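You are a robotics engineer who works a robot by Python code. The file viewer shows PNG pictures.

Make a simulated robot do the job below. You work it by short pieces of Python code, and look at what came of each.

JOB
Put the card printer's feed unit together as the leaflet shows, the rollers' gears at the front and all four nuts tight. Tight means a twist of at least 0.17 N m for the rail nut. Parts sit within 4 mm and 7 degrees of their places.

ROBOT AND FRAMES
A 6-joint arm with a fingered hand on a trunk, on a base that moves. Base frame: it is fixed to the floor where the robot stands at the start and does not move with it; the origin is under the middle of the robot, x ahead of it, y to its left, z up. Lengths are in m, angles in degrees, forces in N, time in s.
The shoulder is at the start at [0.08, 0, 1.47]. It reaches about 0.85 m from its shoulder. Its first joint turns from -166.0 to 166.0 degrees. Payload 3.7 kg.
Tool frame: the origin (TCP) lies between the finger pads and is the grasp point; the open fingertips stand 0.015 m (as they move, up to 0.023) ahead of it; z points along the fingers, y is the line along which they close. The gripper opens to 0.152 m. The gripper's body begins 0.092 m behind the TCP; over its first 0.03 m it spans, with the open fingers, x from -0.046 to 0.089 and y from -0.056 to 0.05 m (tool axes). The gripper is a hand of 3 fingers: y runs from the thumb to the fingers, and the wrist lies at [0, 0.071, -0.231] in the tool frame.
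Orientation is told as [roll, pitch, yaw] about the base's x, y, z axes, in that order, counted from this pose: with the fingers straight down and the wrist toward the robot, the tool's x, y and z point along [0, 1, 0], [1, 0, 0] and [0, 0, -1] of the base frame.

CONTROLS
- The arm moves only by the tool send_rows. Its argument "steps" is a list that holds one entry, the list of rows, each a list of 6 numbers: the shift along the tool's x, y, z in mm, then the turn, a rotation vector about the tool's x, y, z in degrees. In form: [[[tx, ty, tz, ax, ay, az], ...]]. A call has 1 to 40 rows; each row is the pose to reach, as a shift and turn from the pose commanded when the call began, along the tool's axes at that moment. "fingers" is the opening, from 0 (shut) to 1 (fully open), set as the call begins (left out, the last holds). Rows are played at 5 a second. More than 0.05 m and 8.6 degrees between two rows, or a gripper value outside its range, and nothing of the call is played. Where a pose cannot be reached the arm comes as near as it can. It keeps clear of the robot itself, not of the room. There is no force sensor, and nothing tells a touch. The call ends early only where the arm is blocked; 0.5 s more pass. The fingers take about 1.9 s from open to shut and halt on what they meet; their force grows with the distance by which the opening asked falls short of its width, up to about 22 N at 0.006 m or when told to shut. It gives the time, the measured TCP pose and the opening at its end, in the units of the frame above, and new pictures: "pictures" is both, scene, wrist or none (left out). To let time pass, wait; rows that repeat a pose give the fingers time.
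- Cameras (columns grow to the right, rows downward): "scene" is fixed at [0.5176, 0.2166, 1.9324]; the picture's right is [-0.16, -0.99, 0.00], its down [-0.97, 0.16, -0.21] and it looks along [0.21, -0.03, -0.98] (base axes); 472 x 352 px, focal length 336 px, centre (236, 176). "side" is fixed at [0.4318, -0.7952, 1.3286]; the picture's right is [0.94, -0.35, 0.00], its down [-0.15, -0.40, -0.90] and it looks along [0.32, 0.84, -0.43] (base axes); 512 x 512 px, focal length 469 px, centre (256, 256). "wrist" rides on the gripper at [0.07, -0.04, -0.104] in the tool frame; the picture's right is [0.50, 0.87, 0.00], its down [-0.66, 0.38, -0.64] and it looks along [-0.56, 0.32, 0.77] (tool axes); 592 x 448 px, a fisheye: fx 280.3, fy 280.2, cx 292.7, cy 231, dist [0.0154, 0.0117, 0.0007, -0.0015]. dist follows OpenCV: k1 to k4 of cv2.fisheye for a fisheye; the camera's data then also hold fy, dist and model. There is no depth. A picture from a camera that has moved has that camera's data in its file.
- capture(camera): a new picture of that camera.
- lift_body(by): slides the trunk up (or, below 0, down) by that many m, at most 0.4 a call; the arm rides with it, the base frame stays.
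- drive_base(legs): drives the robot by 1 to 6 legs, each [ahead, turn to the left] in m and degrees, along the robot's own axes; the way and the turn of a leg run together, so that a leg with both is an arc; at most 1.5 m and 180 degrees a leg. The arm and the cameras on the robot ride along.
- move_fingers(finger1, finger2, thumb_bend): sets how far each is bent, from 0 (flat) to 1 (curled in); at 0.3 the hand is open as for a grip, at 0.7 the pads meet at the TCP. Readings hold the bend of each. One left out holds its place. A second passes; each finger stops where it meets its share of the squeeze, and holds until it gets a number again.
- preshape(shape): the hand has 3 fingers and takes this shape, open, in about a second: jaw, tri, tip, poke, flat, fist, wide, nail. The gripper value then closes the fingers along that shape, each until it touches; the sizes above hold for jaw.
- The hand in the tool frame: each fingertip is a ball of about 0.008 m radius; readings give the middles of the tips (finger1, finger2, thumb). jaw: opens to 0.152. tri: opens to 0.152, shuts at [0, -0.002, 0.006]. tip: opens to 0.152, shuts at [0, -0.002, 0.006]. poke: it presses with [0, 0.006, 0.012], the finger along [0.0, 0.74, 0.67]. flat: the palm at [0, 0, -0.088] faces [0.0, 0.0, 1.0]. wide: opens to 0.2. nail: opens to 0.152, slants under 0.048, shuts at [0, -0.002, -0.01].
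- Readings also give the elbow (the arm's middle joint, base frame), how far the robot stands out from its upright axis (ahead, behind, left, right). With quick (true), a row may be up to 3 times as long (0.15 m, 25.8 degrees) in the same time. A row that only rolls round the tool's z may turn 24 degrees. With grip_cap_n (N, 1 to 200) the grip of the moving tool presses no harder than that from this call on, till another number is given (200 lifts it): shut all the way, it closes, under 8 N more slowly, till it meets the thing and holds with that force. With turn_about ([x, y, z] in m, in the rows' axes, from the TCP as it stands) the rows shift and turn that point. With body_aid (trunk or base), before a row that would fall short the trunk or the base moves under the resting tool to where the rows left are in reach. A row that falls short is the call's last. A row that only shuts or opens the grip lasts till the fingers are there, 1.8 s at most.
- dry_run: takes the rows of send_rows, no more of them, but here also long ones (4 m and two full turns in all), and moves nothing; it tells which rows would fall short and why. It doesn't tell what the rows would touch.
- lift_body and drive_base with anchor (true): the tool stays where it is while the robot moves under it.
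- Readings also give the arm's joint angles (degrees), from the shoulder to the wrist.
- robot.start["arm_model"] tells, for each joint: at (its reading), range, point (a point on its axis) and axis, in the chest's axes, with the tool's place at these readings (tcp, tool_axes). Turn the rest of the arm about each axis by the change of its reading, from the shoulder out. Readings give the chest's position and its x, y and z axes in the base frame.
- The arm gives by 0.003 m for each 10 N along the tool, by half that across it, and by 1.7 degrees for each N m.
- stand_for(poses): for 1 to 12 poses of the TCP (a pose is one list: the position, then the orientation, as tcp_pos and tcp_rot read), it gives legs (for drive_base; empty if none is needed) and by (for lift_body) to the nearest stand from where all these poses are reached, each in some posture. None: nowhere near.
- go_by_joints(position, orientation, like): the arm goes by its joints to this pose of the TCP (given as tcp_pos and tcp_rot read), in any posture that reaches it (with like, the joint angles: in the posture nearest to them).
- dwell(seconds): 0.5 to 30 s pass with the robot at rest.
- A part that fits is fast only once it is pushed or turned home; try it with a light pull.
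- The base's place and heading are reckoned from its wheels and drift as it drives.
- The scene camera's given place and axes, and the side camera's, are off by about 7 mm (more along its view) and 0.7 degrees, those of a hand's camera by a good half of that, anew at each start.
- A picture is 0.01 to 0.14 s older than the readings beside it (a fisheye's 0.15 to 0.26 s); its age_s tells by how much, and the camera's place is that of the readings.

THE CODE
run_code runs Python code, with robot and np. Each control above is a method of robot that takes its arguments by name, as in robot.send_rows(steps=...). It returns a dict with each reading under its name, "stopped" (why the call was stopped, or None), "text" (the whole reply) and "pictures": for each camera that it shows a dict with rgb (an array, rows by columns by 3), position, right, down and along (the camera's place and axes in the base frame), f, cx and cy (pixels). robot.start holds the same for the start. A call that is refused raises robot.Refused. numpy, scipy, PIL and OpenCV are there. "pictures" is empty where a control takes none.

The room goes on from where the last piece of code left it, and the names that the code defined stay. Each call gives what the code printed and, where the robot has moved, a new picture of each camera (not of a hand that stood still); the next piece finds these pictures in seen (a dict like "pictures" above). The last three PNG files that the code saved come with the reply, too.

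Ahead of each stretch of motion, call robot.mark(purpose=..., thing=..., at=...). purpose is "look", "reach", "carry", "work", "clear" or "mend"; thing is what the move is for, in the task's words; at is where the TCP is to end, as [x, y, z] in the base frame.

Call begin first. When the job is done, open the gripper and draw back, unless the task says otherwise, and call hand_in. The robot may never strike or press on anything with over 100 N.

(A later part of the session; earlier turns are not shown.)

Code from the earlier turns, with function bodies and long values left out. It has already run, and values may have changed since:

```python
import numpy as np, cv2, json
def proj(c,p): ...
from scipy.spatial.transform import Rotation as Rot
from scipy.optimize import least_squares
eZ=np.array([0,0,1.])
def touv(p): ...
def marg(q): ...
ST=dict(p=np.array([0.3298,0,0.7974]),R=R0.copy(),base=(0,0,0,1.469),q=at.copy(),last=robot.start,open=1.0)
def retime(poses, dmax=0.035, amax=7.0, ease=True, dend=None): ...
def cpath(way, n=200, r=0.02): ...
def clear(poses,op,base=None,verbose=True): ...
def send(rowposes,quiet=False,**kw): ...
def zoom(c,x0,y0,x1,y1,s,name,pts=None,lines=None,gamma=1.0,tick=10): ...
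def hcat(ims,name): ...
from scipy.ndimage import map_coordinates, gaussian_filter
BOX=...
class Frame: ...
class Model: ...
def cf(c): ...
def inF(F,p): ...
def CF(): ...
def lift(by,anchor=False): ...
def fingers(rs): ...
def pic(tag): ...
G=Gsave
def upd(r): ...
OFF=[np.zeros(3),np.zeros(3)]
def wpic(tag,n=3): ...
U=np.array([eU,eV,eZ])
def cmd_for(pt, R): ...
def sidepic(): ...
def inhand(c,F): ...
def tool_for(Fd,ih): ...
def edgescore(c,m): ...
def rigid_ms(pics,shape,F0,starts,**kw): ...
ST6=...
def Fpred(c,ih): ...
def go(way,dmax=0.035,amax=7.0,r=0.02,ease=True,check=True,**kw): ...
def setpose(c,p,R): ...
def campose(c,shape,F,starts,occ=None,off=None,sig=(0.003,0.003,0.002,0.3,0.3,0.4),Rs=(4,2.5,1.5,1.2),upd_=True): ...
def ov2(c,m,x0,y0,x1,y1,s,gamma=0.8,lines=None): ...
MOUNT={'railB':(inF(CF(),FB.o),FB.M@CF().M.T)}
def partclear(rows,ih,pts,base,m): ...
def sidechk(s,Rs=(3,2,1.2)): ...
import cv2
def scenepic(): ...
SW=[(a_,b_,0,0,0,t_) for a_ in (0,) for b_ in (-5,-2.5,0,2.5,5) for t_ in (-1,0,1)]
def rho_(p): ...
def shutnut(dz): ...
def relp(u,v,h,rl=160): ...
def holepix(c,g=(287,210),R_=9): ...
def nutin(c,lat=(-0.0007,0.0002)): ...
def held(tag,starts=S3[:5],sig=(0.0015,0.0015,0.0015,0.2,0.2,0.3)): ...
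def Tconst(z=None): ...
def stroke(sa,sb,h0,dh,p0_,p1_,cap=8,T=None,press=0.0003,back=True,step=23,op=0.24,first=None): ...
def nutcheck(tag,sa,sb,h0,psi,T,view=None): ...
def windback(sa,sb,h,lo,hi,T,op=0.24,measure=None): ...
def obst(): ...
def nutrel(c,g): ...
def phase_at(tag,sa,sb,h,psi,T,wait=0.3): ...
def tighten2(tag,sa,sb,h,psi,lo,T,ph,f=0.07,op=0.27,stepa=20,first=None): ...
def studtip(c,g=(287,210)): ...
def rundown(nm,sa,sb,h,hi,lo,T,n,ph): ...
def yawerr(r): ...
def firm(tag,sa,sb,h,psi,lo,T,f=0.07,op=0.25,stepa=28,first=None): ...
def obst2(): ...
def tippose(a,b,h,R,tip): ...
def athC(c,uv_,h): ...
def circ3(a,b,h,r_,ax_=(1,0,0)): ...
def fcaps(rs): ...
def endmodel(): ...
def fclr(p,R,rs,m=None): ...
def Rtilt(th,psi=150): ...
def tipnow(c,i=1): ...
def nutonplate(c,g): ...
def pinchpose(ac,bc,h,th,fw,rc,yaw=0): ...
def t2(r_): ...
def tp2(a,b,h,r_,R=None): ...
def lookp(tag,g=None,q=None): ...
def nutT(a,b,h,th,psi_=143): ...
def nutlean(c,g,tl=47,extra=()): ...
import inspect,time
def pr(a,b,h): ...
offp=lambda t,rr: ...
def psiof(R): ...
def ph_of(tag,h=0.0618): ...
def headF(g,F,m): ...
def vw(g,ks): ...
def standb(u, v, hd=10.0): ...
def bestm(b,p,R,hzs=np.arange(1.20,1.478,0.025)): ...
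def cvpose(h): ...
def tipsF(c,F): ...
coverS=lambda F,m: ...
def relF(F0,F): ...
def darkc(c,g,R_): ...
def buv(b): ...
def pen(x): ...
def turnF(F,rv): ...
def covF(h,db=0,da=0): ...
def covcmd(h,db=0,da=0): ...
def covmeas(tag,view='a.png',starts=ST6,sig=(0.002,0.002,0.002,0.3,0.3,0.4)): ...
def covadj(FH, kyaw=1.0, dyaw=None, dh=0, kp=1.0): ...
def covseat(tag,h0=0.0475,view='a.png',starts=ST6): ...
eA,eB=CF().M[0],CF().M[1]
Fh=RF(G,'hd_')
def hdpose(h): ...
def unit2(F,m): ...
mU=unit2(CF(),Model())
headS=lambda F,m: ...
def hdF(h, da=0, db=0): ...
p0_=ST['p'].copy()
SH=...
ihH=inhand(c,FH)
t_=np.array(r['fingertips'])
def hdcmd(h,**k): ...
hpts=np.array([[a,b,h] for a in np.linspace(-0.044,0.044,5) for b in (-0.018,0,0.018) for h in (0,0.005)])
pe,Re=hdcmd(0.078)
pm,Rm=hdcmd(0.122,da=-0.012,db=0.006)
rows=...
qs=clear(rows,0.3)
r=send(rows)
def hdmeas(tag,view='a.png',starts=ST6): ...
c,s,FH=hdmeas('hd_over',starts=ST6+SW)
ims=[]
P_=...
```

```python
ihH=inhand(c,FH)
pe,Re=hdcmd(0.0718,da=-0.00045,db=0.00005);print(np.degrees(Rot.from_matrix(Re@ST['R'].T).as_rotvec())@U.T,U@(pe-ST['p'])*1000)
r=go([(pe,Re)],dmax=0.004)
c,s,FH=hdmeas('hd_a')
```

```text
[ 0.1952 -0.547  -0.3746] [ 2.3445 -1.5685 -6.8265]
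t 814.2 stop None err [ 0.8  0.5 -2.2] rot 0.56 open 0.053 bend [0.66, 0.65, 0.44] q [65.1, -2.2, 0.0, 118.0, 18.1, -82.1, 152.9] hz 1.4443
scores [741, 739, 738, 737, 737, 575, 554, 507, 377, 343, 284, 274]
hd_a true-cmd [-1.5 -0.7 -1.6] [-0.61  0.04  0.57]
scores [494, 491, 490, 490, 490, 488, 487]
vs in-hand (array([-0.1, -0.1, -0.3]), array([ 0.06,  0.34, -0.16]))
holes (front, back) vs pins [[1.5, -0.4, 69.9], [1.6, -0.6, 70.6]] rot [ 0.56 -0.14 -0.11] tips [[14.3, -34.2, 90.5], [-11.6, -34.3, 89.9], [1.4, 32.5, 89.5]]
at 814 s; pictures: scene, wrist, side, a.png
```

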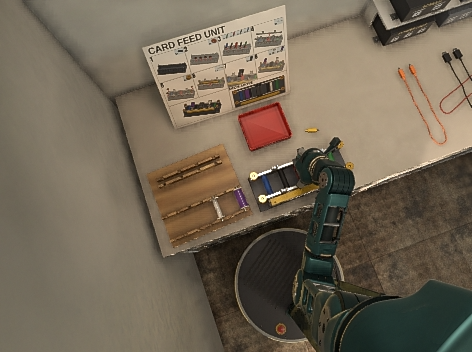

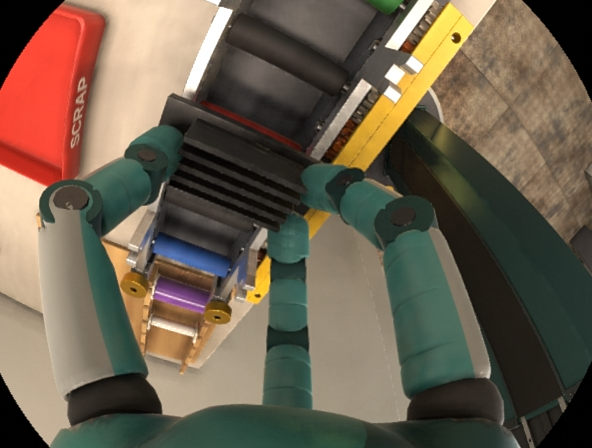

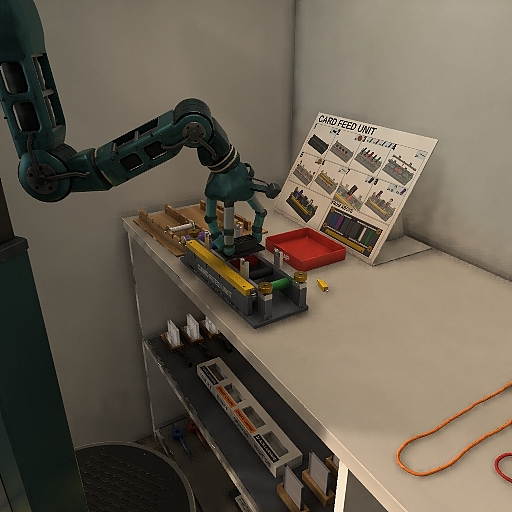

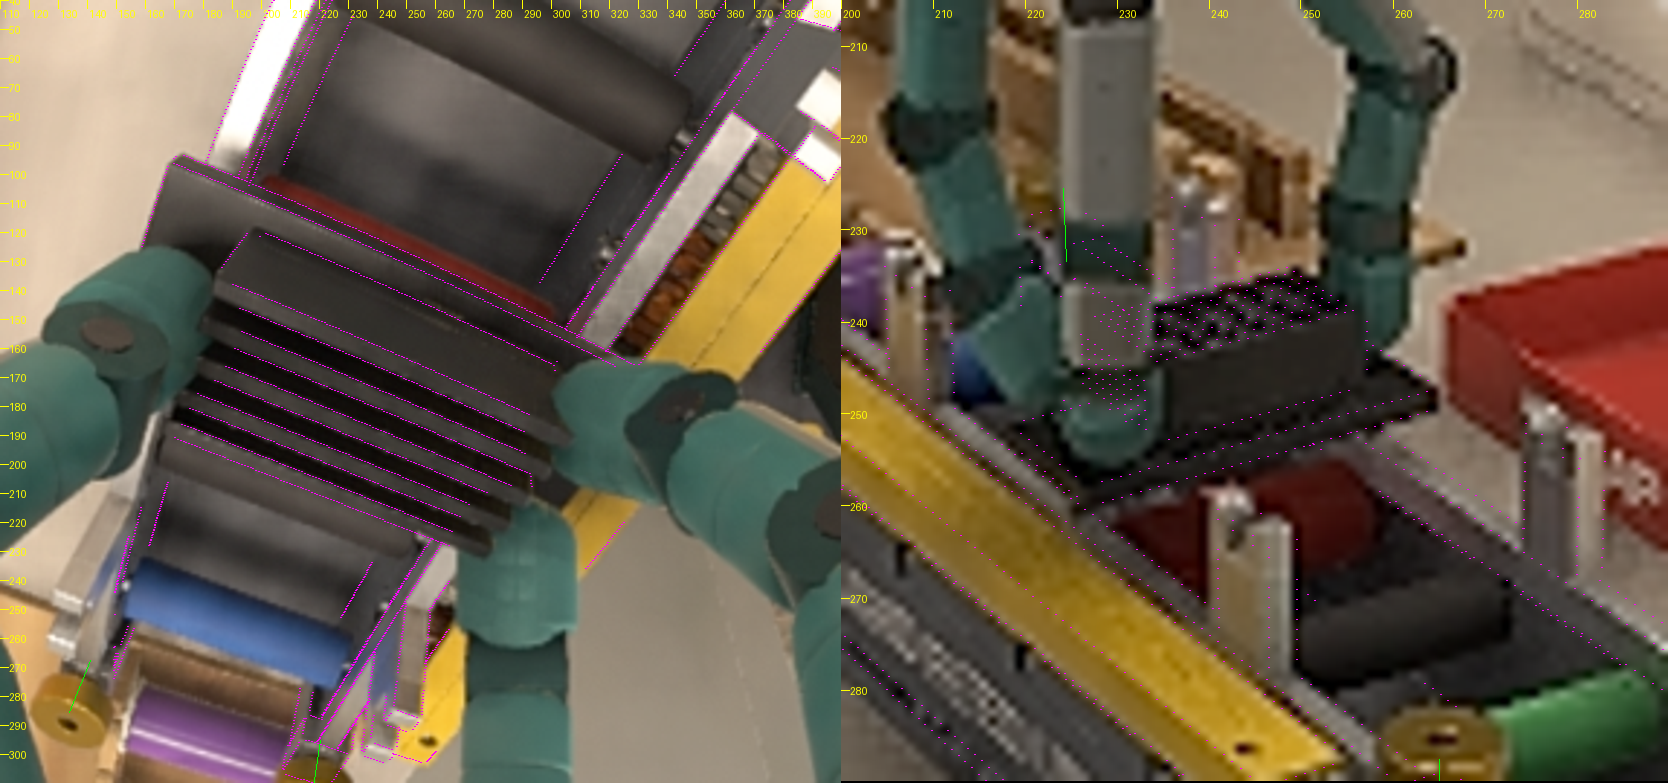

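```python
ihH=inhand(c,FH);p0_=ST['p'].copy();d_=np.array([-0.0017,0.0008,0.0002])@CF().M
r=send([(p0_+d_*0.5,ST['R']),(p0_+d_,ST['R'])])
c,s,FH=hdmeas('hd_b')
```

```text
t 814.8 stop None err [ 0.7 -0.8 -2.4] rot 0.56 open 0.053 bend [0.66, 0.65, 0.44] q [64.8, -2.2, 0.0, 118.1, 18.0, -82.2, 153.1] hz 1.4443
scores [757, 757, 756, 754, 752, 748, 736, 592, 442, 367, 327, 327]
hd_b true-cmd [-0.1 -0.8 -2.7] [-0.65  0.1   0.32]
scores [490, 489, 489, 489, 489, 487, 486]
vs in-hand (array([0.1, 0.2, 0.3]), array([-0.11, -0.07,  0.04]))
holes (front, back) vs pins [[1.2, 0.1, 69.4], [1.6, -0.1, 70.0]] rot [ 0.45  0.03 -0.31] tips [[13.9, -33.6, 89.6], [-12.0, -33.7, 89.1], [1.3, 33.1, 88.6]]
at 815 s; pictures: scene, wrist, side, a.png
```

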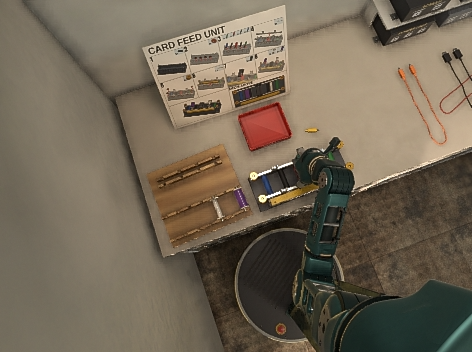

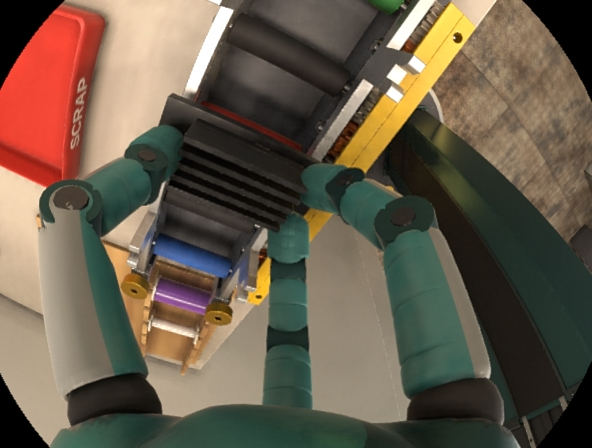

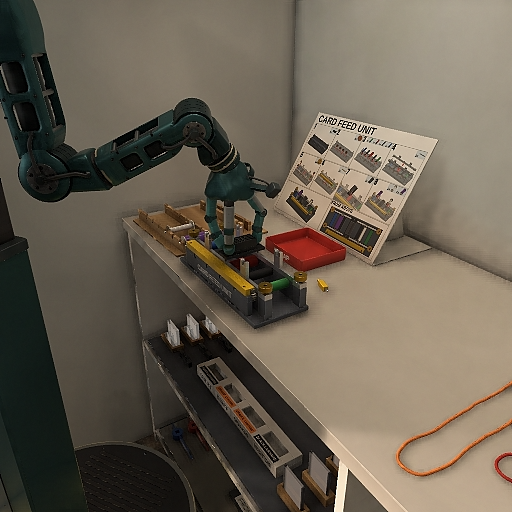

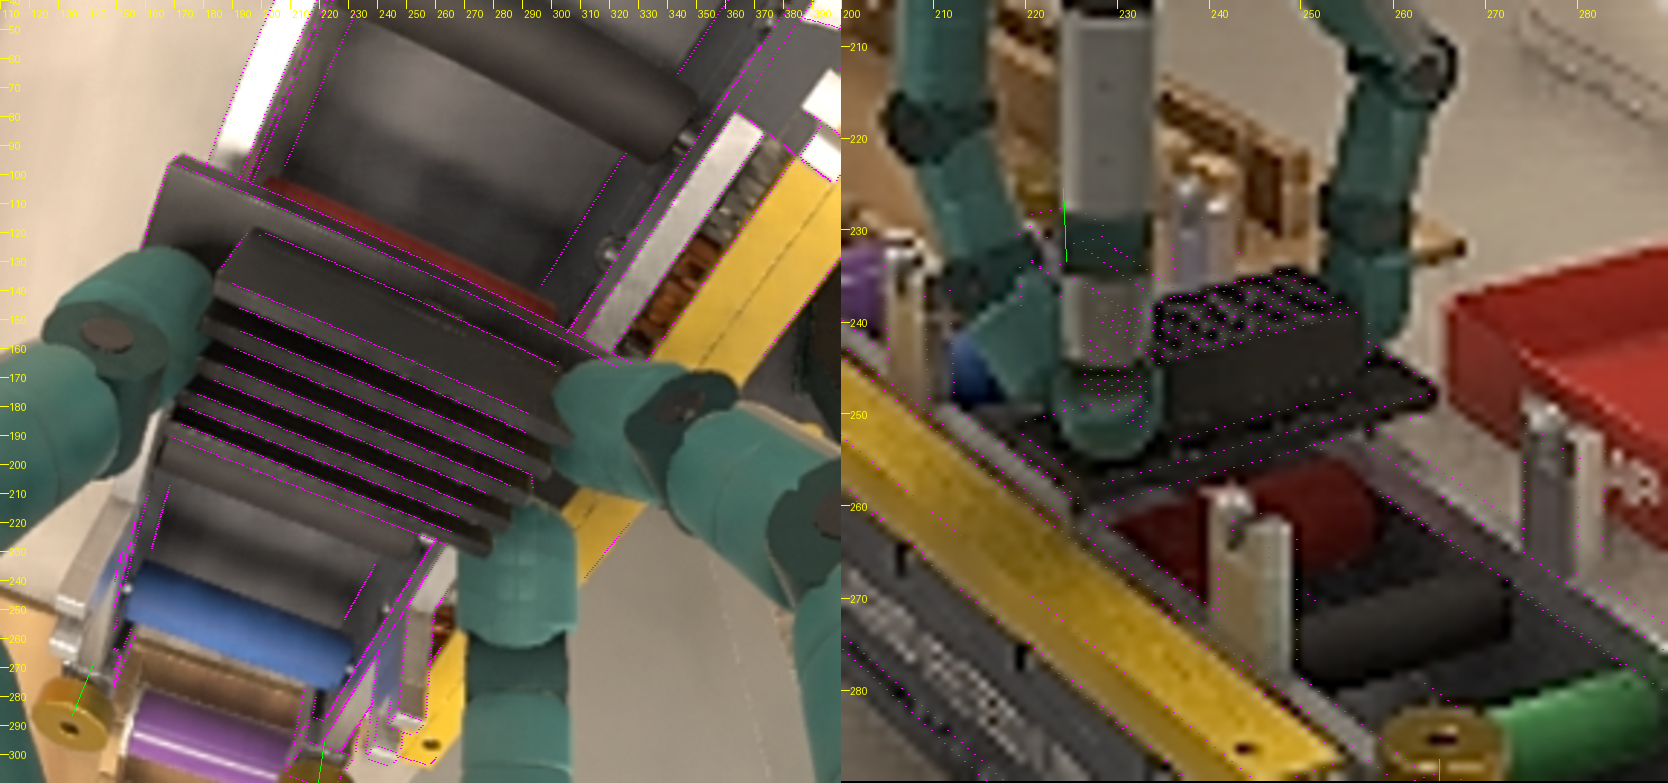

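```python
sc=scenepic();sidechk(s)
res=[]
for t in (-2.5,-1.5,-0.75,0,0.75):
    campose(c,unit2,CF(),[(0,0,0,0,0,0)],occ=headS(Fpred(c,ihH),Model()),off=offp([-0.1+t,-0.8,-2.7-0.72*t],[-0.65,0.1,0.35]),sig=(0.0001,0.001,0.001,0.2,0.2,0.3),upd_=False)
    F_=Fpred(c,ihH);m_=headS(F_,Model());print('   ',t,(inF(CF(),F_(-0.0004,0,0))*1000).round(1),'side score',round(edgescore(s,m_),1))
Fs=rigid_ms([s],headS,FH,[(0,0,0,0,0,0),(0,0,1,0,0,0),(0,0,-1,0,0,0)],sig=(0.001,0.0001,0.002,0.1,0.1,0.1),occ=mU);print('side only, a fixed',(inF(CF(),Fs(-0.0004,0,0))*1000).round(1))
m_=headS(FH,Model());hcat([ov2(s,m_,235,230,275,265,20)],'a.png')
```

```text
side sees chassis off [ 0.07 -0.06  0.04] [0.   0.   0.02]
scores [635]
hd_b true-cmd [-2.2 -0.9 -2.9] [-0.79 -0.57  0.58]
    -2.5 [-0.6  0.  69.1] side score 107.3
scores [683]
hd_b true-cmd [-1.4 -0.8 -2.8] [-0.79 -0.42  0.53]
    -1.5 [ 0.1  0.1 69.2] side score 109.8
scores [748]
hd_b true-cmd [-0.5 -0.9 -2.8] [-0.65 -0.09  0.42]
    -0.75 [ 1.   0.  69.3] side score 106.8
scores [754]
hd_b true-cmd [-0.2 -0.9 -2.8] [-0.65  0.04  0.36]
    0 [ 1.2  0.  69.3] side score 108.4
scores [730]
hd_b true-cmd [ 0.6 -0.9 -3. ] [-0.73  0.35  0.2 ]
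    0.75 [ 1.9 -0.1 69. ] side score 98.0
scores [112, 108, 108]
side only, a fixed [ 1.4 -0.1 69.9]
at 815 s; pictures: a.png
```

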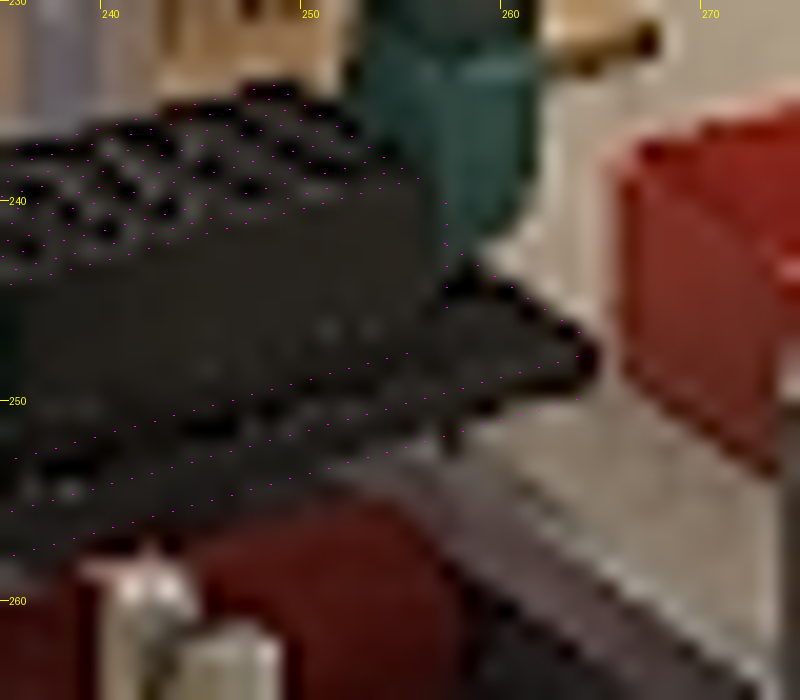

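```python
setpose(c,c['cp']+OFF[0],Rot.from_rotvec(OFF[1]).as_matrix()@c['cR']);p0_=ST['p'].copy();d_=np.array([-0.0012,0.0003,0])@CF().M
r=send([(p0_+d_*0.7,ST['R']),(p0_+d_,ST['R'])]+[(p0_+d_-eZ*z,ST['R']) for z in (0.0008,0.0018,0.003,0.0045)])
c,s,FH=hdmeas('hd_c',starts=ST6+[(0,0,3,0,0,0),(0,0,-3,0,0,0)])
```

```text
t 816.3 stop None err [ 2.  -0.6 -1.4] rot 0.56 open 0.053 bend [0.66, 0.65, 0.44] q [64.4, -2.4, 0.0, 117.3, 17.8, -81.2, 153.1] hz 1.4443
scores [787, 780, 778, 746, 744, 737, 728, 708, 705, 567, 388, 361, 319, 299]
hd_c true-cmd [-1.6  0.2 -1. ] [-0.68 -0.01  0.43]
scores [484, 484, 483, 483, 483, 482, 480]
vs in-hand (array([0. , 0.4, 0. ]), array([ 1.12, -0.17,  0.18]))
holes (front, back) vs pins [[-1.0, 1.5, 66.4], [-0.9, 1.3, 66.8]] rot [ 0.31 -1.31 -0.06] tips [[10.7, -32.0, 86.8], [-14.6, -32.3, 86.3], [-1.4, 34.5, 85.8]]
at 816 s; pictures: scene, wrist, side, a.png
```

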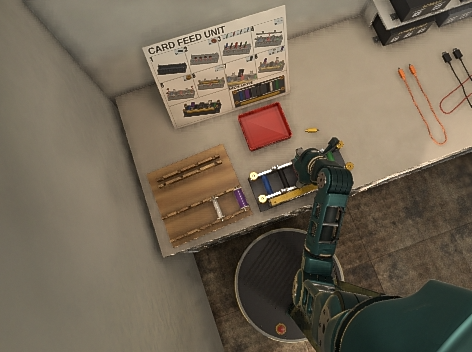

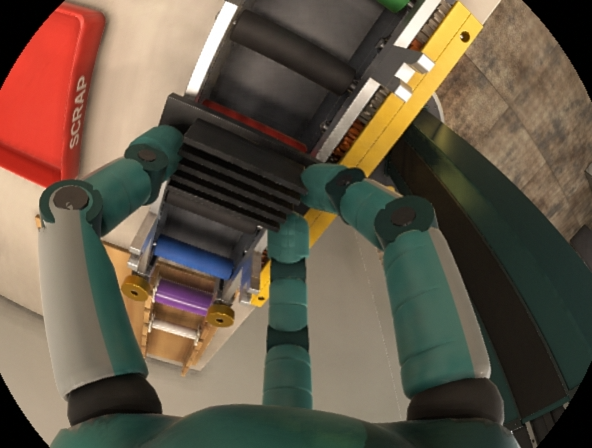

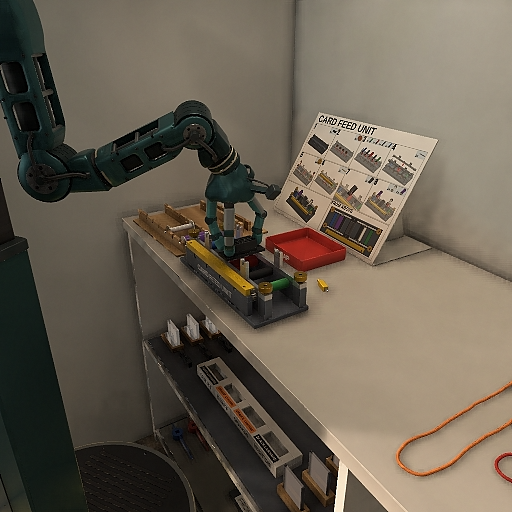

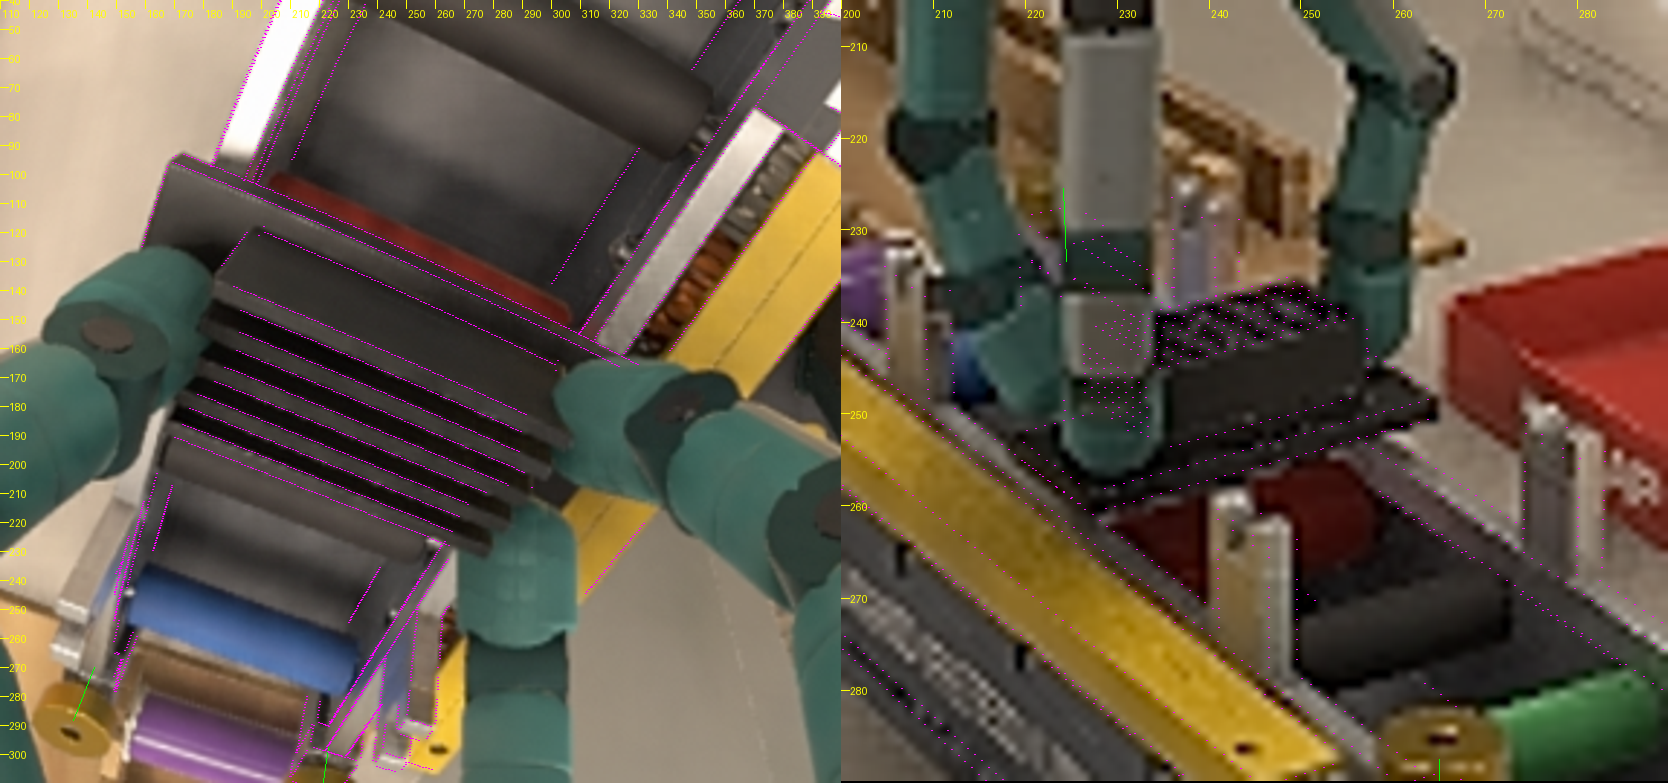

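```python
p0_=ST['p'].copy();d_=np.array([0.0003,-0.0005,0])@CF().M
r=send([(p0_+d_-eZ*z,ST['R']) for z in (0.001,0.0025,0.004)])
c,s,FH=hdmeas('hd_d',starts=ST6+[(0,0,3,0,0,0),(0,0,-3,0,0,0)])
```

```text
t 817.2 stop None err [ 2.5 -0.6 -1.9] rot 0.53 open 0.053 bend [0.66, 0.65, 0.44] q [64.4, -2.7, 0.0, 116.7, 17.8, -80.3, 152.9] hz 1.4452
scores [754, 752, 750, 748, 745, 743, 740, 717, 705, 703, 446, 374, 357, 351]
hd_d true-cmd [-2.   0.5 -1.3] [-0.55 -0.06  0.42]
scores [495, 494, 494, 494, 493, 493, 491]
vs in-hand (array([0.1, 0.6, 0.2]), array([ 1.36, -0.17,  0.21]))
holes (front, back) vs pins [[-0.8, 1.4, 62.2], [-0.8, 1.1, 62.8]] rot [ 0.44 -1.6  -0.05] tips [[10.6, -32.1, 82.5], [-14.7, -32.5, 82.0], [-1.5, 34.3, 81.7]]
at 817 s; pictures: scene, wrist, side, a.png
```

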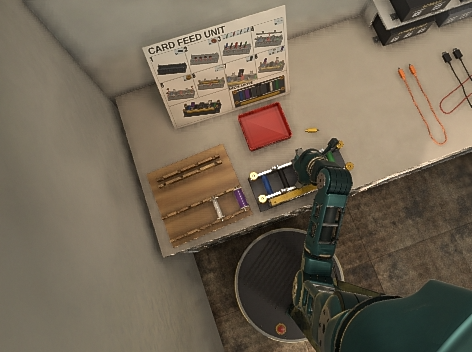

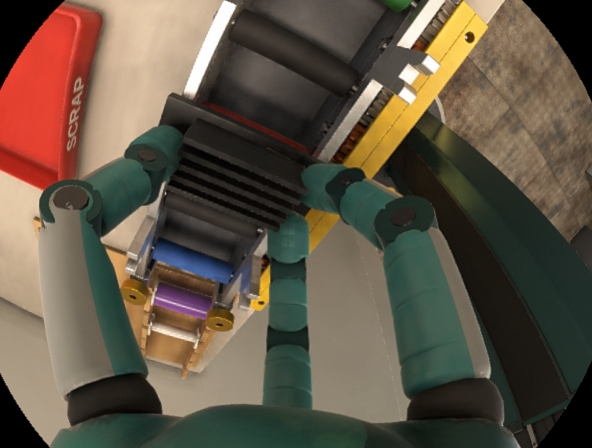

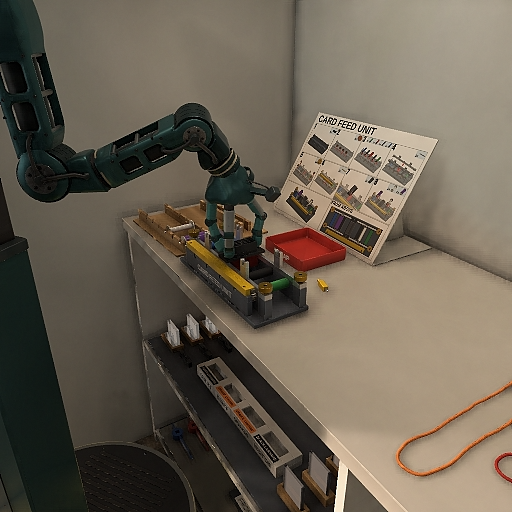

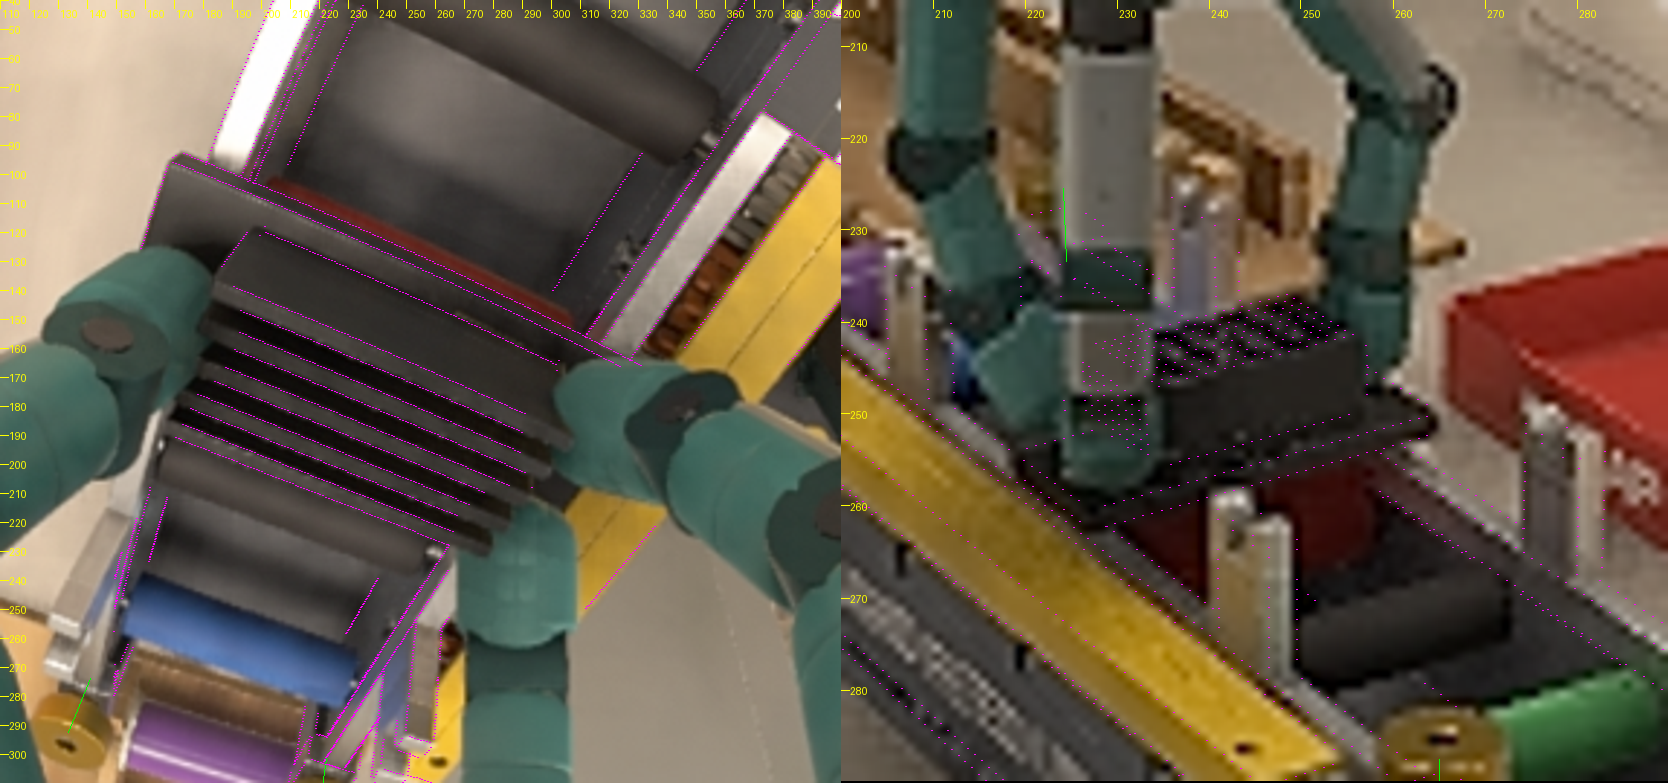

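```python
p0_=ST['p'].copy();d_=np.array([0.0002,-0.0004,0])@CF().M
r=send([(p0_+d_-eZ*z,ST['R']) for z in (0.0015,0.003,0.0036)])
robot.mark(purpose='clear',thing='print head',at=(ST['p']+eZ*0.04).tolist())
r=robot.move_fingers(finger1=0.635,finger2=0.635,thumb_bend=0.39);upd(r);print(r['bend'],r['fingertips'])
time.sleep(0.8);c=wpic('hd_e');s=sidepic();campose(c,unit2,CF(),ST6,occ=headS(hdF(0.0568),Model()),sig=(0.002,0.002,0.002,0.3,0.3,0.4))
FH=rigid_ms([c,s],headS,hdF(0.0568),SH,sig=(0.002,0.002,0.003,2,2,2),occ=mU)
print('holes (front, back) vs pins',[(inF(CF(),FH(sa*0.0381-0.0004,0,0))*1000-[0,-sa*38.2,0]).round(1).tolist() for sa in (1,-1)],'rot',np.degrees(CF().M@Rot.from_matrix(FH.M.T@hdF(0).M).as_rotvec()).round(2),'tips',tipsF(c,CF()))
m_=headS(FH,unit2(CF(),Model()));hcat([ov2(c,m_,110,40,400,310,2.9),ov2(s,m_,200,205,290,290,9.2)],'a.png')
```

```text
t 818.1 stop None err [ 2.3 -0.3 -0.8] rot 0.5 open 0.053 bend [0.66, 0.65, 0.44] q [64.6, -2.9, 0.0, 116.2, 18.0, -79.7, 152.5] hz 1.4452
[0.63, 0.63, 0.41] [[0.0197, 0.0107, 0.0065], [-0.0189, 0.011, 0.0072], [-0.0004, -0.0687, 0.007]]
scores [833, 830, 823, 820, 819, 812, 809, 779, 455, 432, 401, 371]
hd_e true-cmd [-1.7  0.1 -1.6] [-0.57 -0.07  0.44]
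scores [617, 617, 617, 546, 544, 544, 535, 358, 334]
holes (front, back) vs pins [[-0.4, 1.0, 58.9], [-0.9, 0.8, 57.9]] rot [-0.76  0.01  0.37] tips [[18.2, -37.1, 81.3], [-20.4, -37.0, 80.5], [-1.1, 42.4, 77.7]]
at 819 s; pictures: scene, wrist, side, a.png
```

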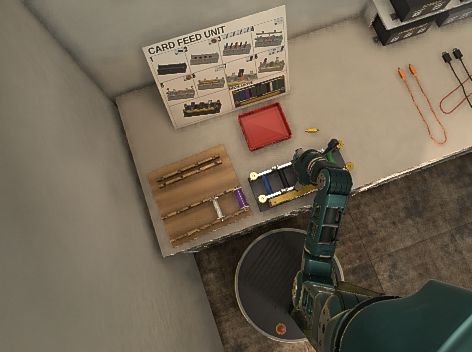

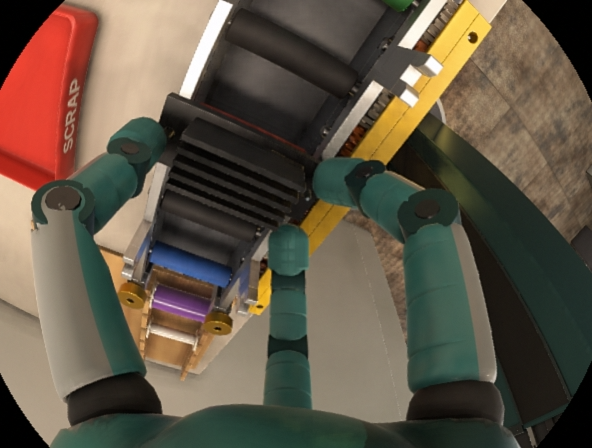

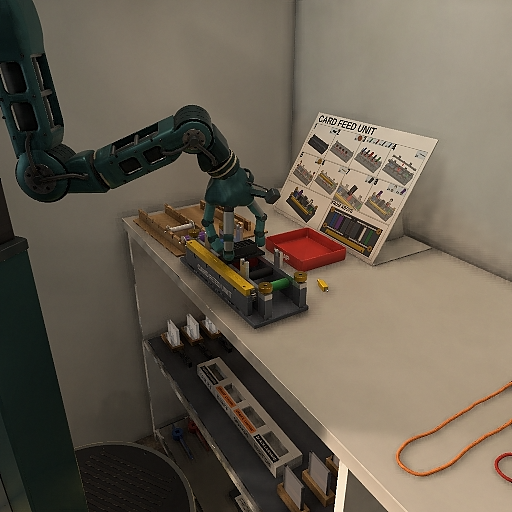

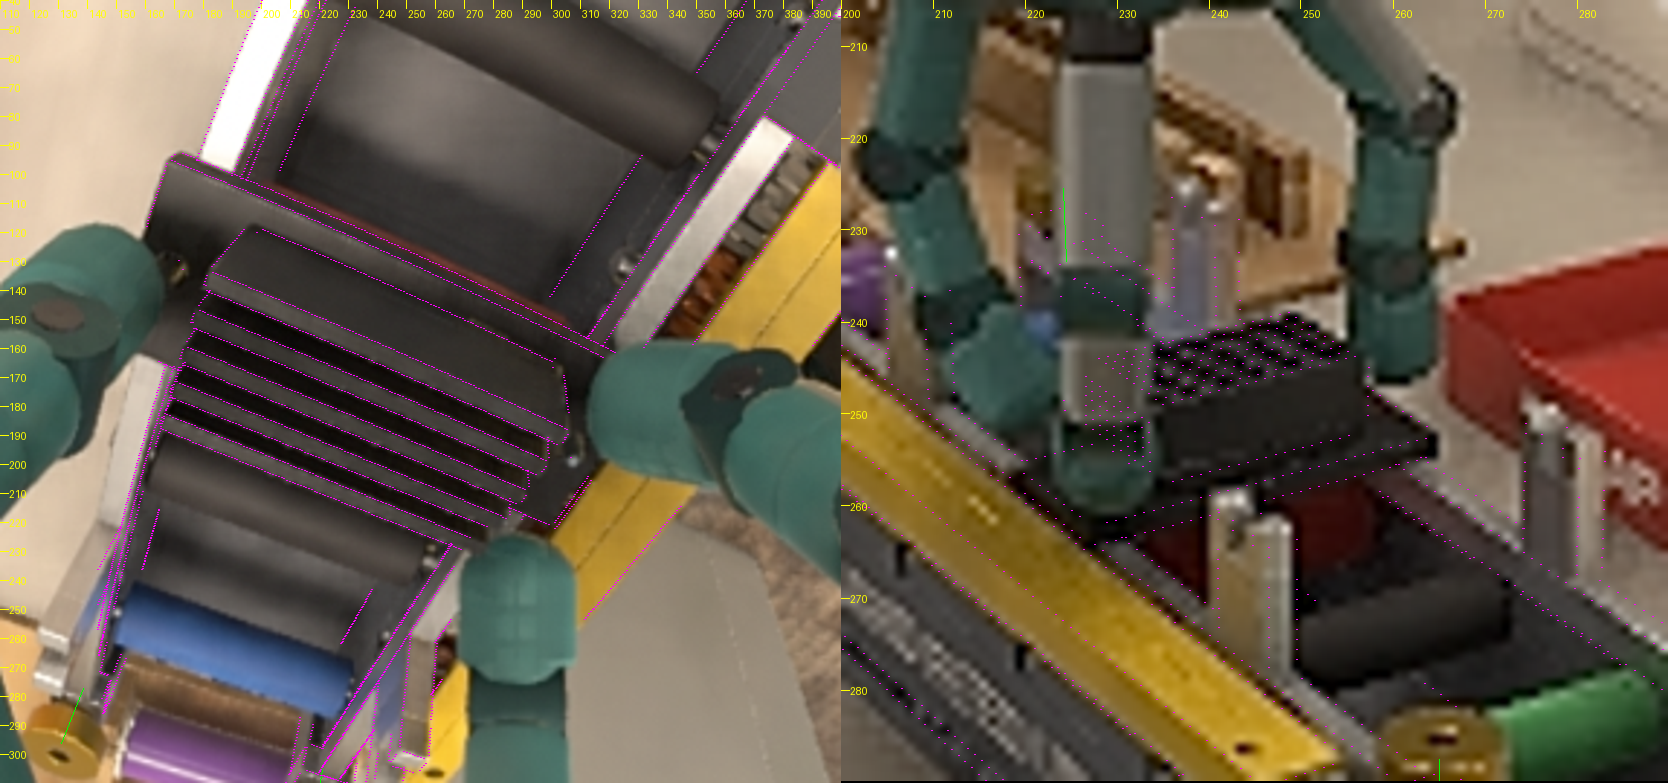

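```python
s_e=s;FH_e=FH;c_e=c
p0_=ST['p'].copy()
robot.mark(purpose='work',thing='print head',at=(p0_+eB*0.0105+eZ*0.013).tolist())
r=send([(p0_+eZ*0.007,ST['R']),(p0_+eZ*0.016,ST['R']),(p0_+eZ*0.022+eB*0.005+eA*0.0005,ST['R']),(p0_+eZ*0.0225+eB*0.0105+eA*0.0007,ST['R'])])
r=fingers([0.016,0.016,0.039]);time.sleep(0.5)
c=wpic('hd_f');s=sidepic();campose(c,unit2,CF(),ST6,occ=headS(FH_e,Model()),sig=(0.002,0.002,0.002,0.3,0.3,0.4));print(tipsF(c,CF()))
def hdseat(c,s,view='a.png'):
    FH=rigid_ms([c,s],headS,hdF(0.0575),SH,sig=(0.002,0.002,0.003,2,2,2),occ=mU)
    print('holes (front, back) vs pins',[(inF(CF(),FH(sa*0.0381-0.0004,0,0))*1000-[0,-sa*38.2,0]).round(1).tolist() for sa in (1,-1)],'rot',np.degrees(CF().M@Rot.from_matrix(FH.M.T@hdF(0).M).as_rotvec()).round(2))
    m_=headS(FH,unit2(CF(),Model()));hcat([ov2(c,m_,110,40,400,310,2.9),zoom(s,210,230,275,275,14,None,gamma=0.55)],view);return FH
FH=hdseat(c,s);s_f=s
```

```text
t 820.4 stop None err [ 2.2  0.9 -0.8] rot 0.36 open 0.067 bend [0.63, 0.63, 0.41] q [63.6, -0.1, 0.0, 118.3, 17.3, -83.9, 154.8] hz 1.4452
bend [0.65, 0.65, 0.53] [[0.0163, 0.0088, 0.0068], [-0.0155, 0.0088, 0.0052], [0.0, -0.041, 0.0061]]
scores [667, 667, 666, 663, 660, 659, 657, 656, 364, 341, 331, 301]
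hd_f true-cmd [-1.5  0.8 -2. ] [-0.84  0.05  0.34]
[[15.7, -24.0, 103.0], [-16.1, -23.6, 104.6], [-0.0, 25.9, 101.6]]
scores [488, 487, 485, 484, 483, 482, 463, 403, 402]
holes (front, back) vs pins [[-0.5, 1.2, 57.8], [-0.2, 1.0, 57.8]] rot [-0.06 -0.78 -0.23]
at 821 s; pictures: scene, wrist, side, a.png
```

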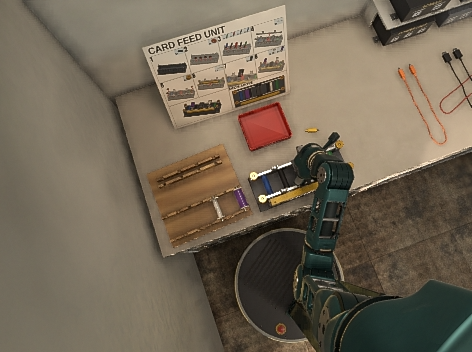

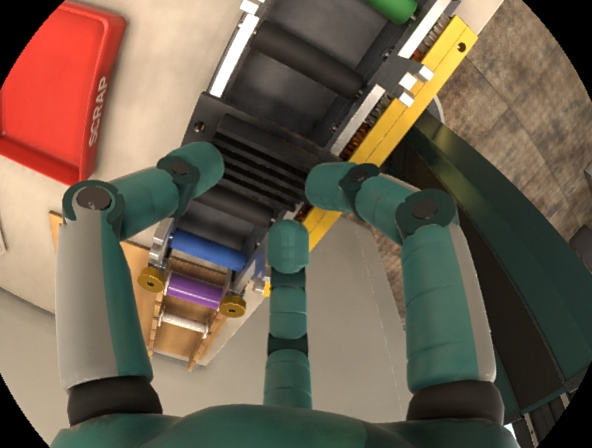

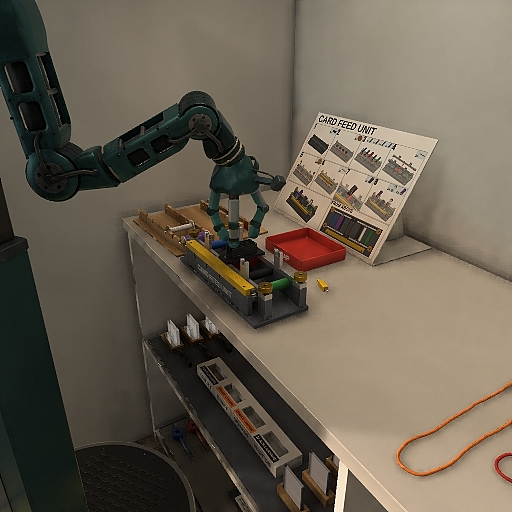

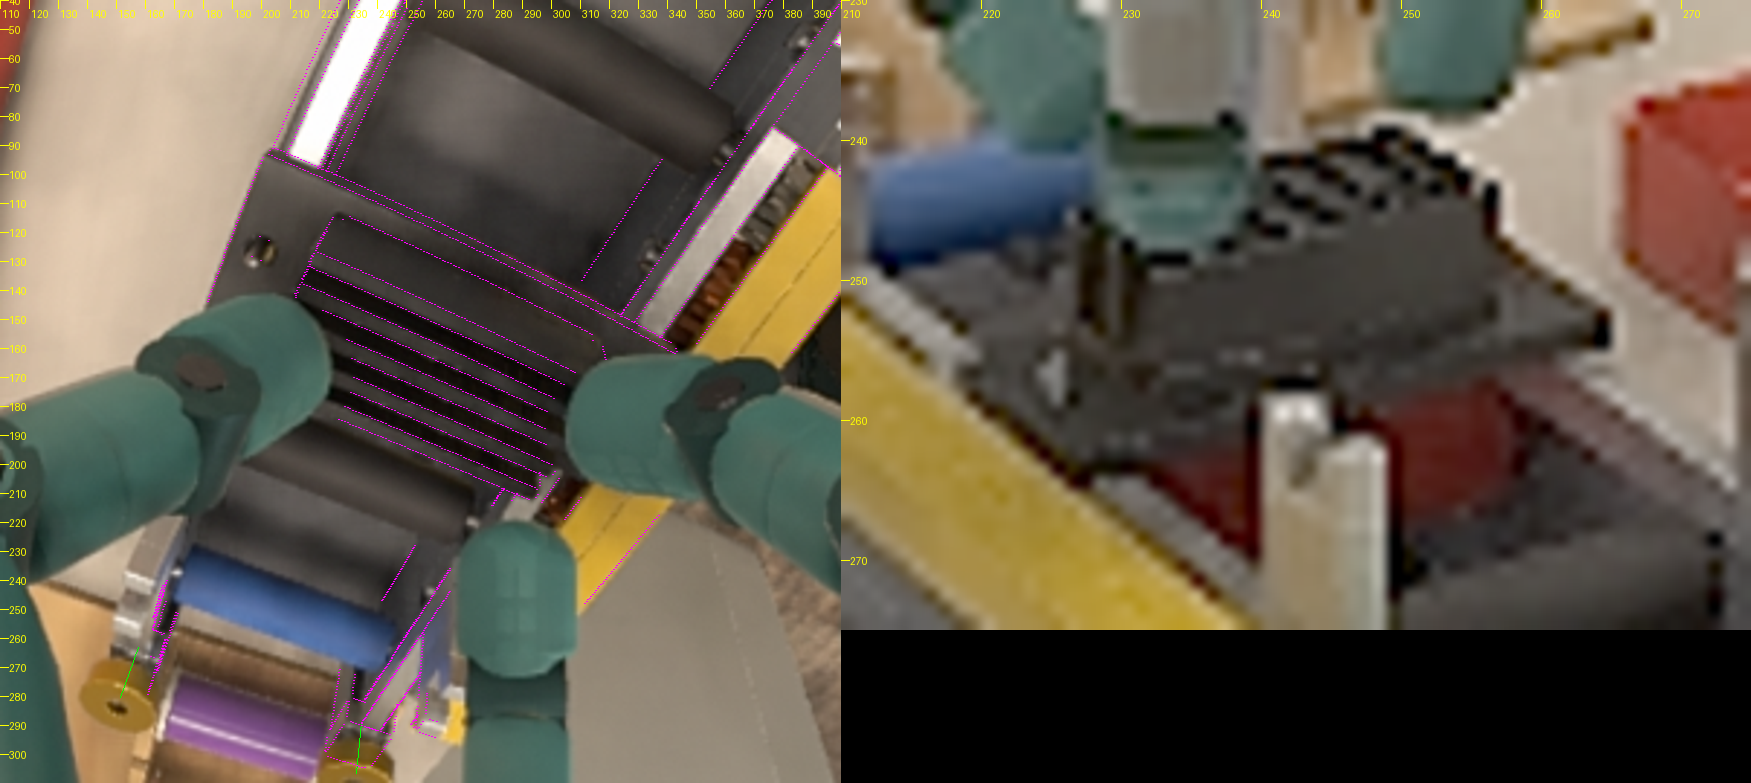

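```python
p0_=ST['p'].copy()
r=send([(p0_-eB*0.001-eZ*z,ST['R']) for z in (0.004,0.0065,0.0085,0.010)]);print(r['fingertips'])
time.sleep(0.6);c=wpic('hd_g');s=sidepic();campose(c,unit2,CF(),ST6+[(0,0,3,0,0,0),(0,0,-3,0,0,0)],occ=headS(FH_e,Model()),sig=(0.002,0.002,0.003,0.3,0.3,0.4),upd_=False);print(tipsF(c,CF()))
FH=hdseat(c,s);s_g=s
def shiftof(a,b,box):
    x0,y0,x1,y1=box;A,B_=[cv2.cvtColor(k['rgb'].astype(np.float32),cv2.COLOR_RGB2GRAY) for k in (a,b)];yy,xx=np.mgrid[y0:y1,x0:x1].astype(float)
    return least_squares(lambda d:(map_coordinates(B_,[yy+d[1],xx+d[0]],order=3)*(1+d[2])-A[y0:y1,x0:x1]).ravel(),[0,0,0.]).x.round(2)
print('back end',shiftof(s_f,s_g,(258,249,265,258)),'front end',shiftof(s_f,s_g,(219,256,232,266)),'ref',shiftof(s_f,s_g,(238,256,250,266)))
```

```text
t 822.4 stop None err [2.2 0.2 1.3] rot 0.38 open 0.0366 bend [0.65, 0.65, 0.53] q [63.9, -0.8, 0.0, 117.2, 17.6, -82.0, 154.0] hz 1.445
[[0.0163, 0.0088, 0.0068], [-0.0155, 0.0088, 0.0052], [0.0002, -0.0401, 0.0061]]
scores [665, 664, 664, 661, 653, 592, 537, 407, 404, 376, 374, 349, 349, 337]
hd_g true-cmd [-0.8  0.5  1.2] [-0.7   0.14  0.27]
[[16.4, -25.3, 96.2], [-15.4, -24.9, 97.8], [1.0, 23.7, 94.9]]
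scores [451, 450, 449, 448, 446, 446, 444, 442, 436]
holes (front, back) vs pins [[-0.7, 1.0, 57.6], [-0.3, 0.8, 57.4]] rot [-0.16  0.24 -0.33]
back end [ 0. -0. -0.] front end [0.03 0.06 0.05] ref [ 0.01  0.   -0.03]
at 822 s; pictures: scene, wrist, side, a.png
```

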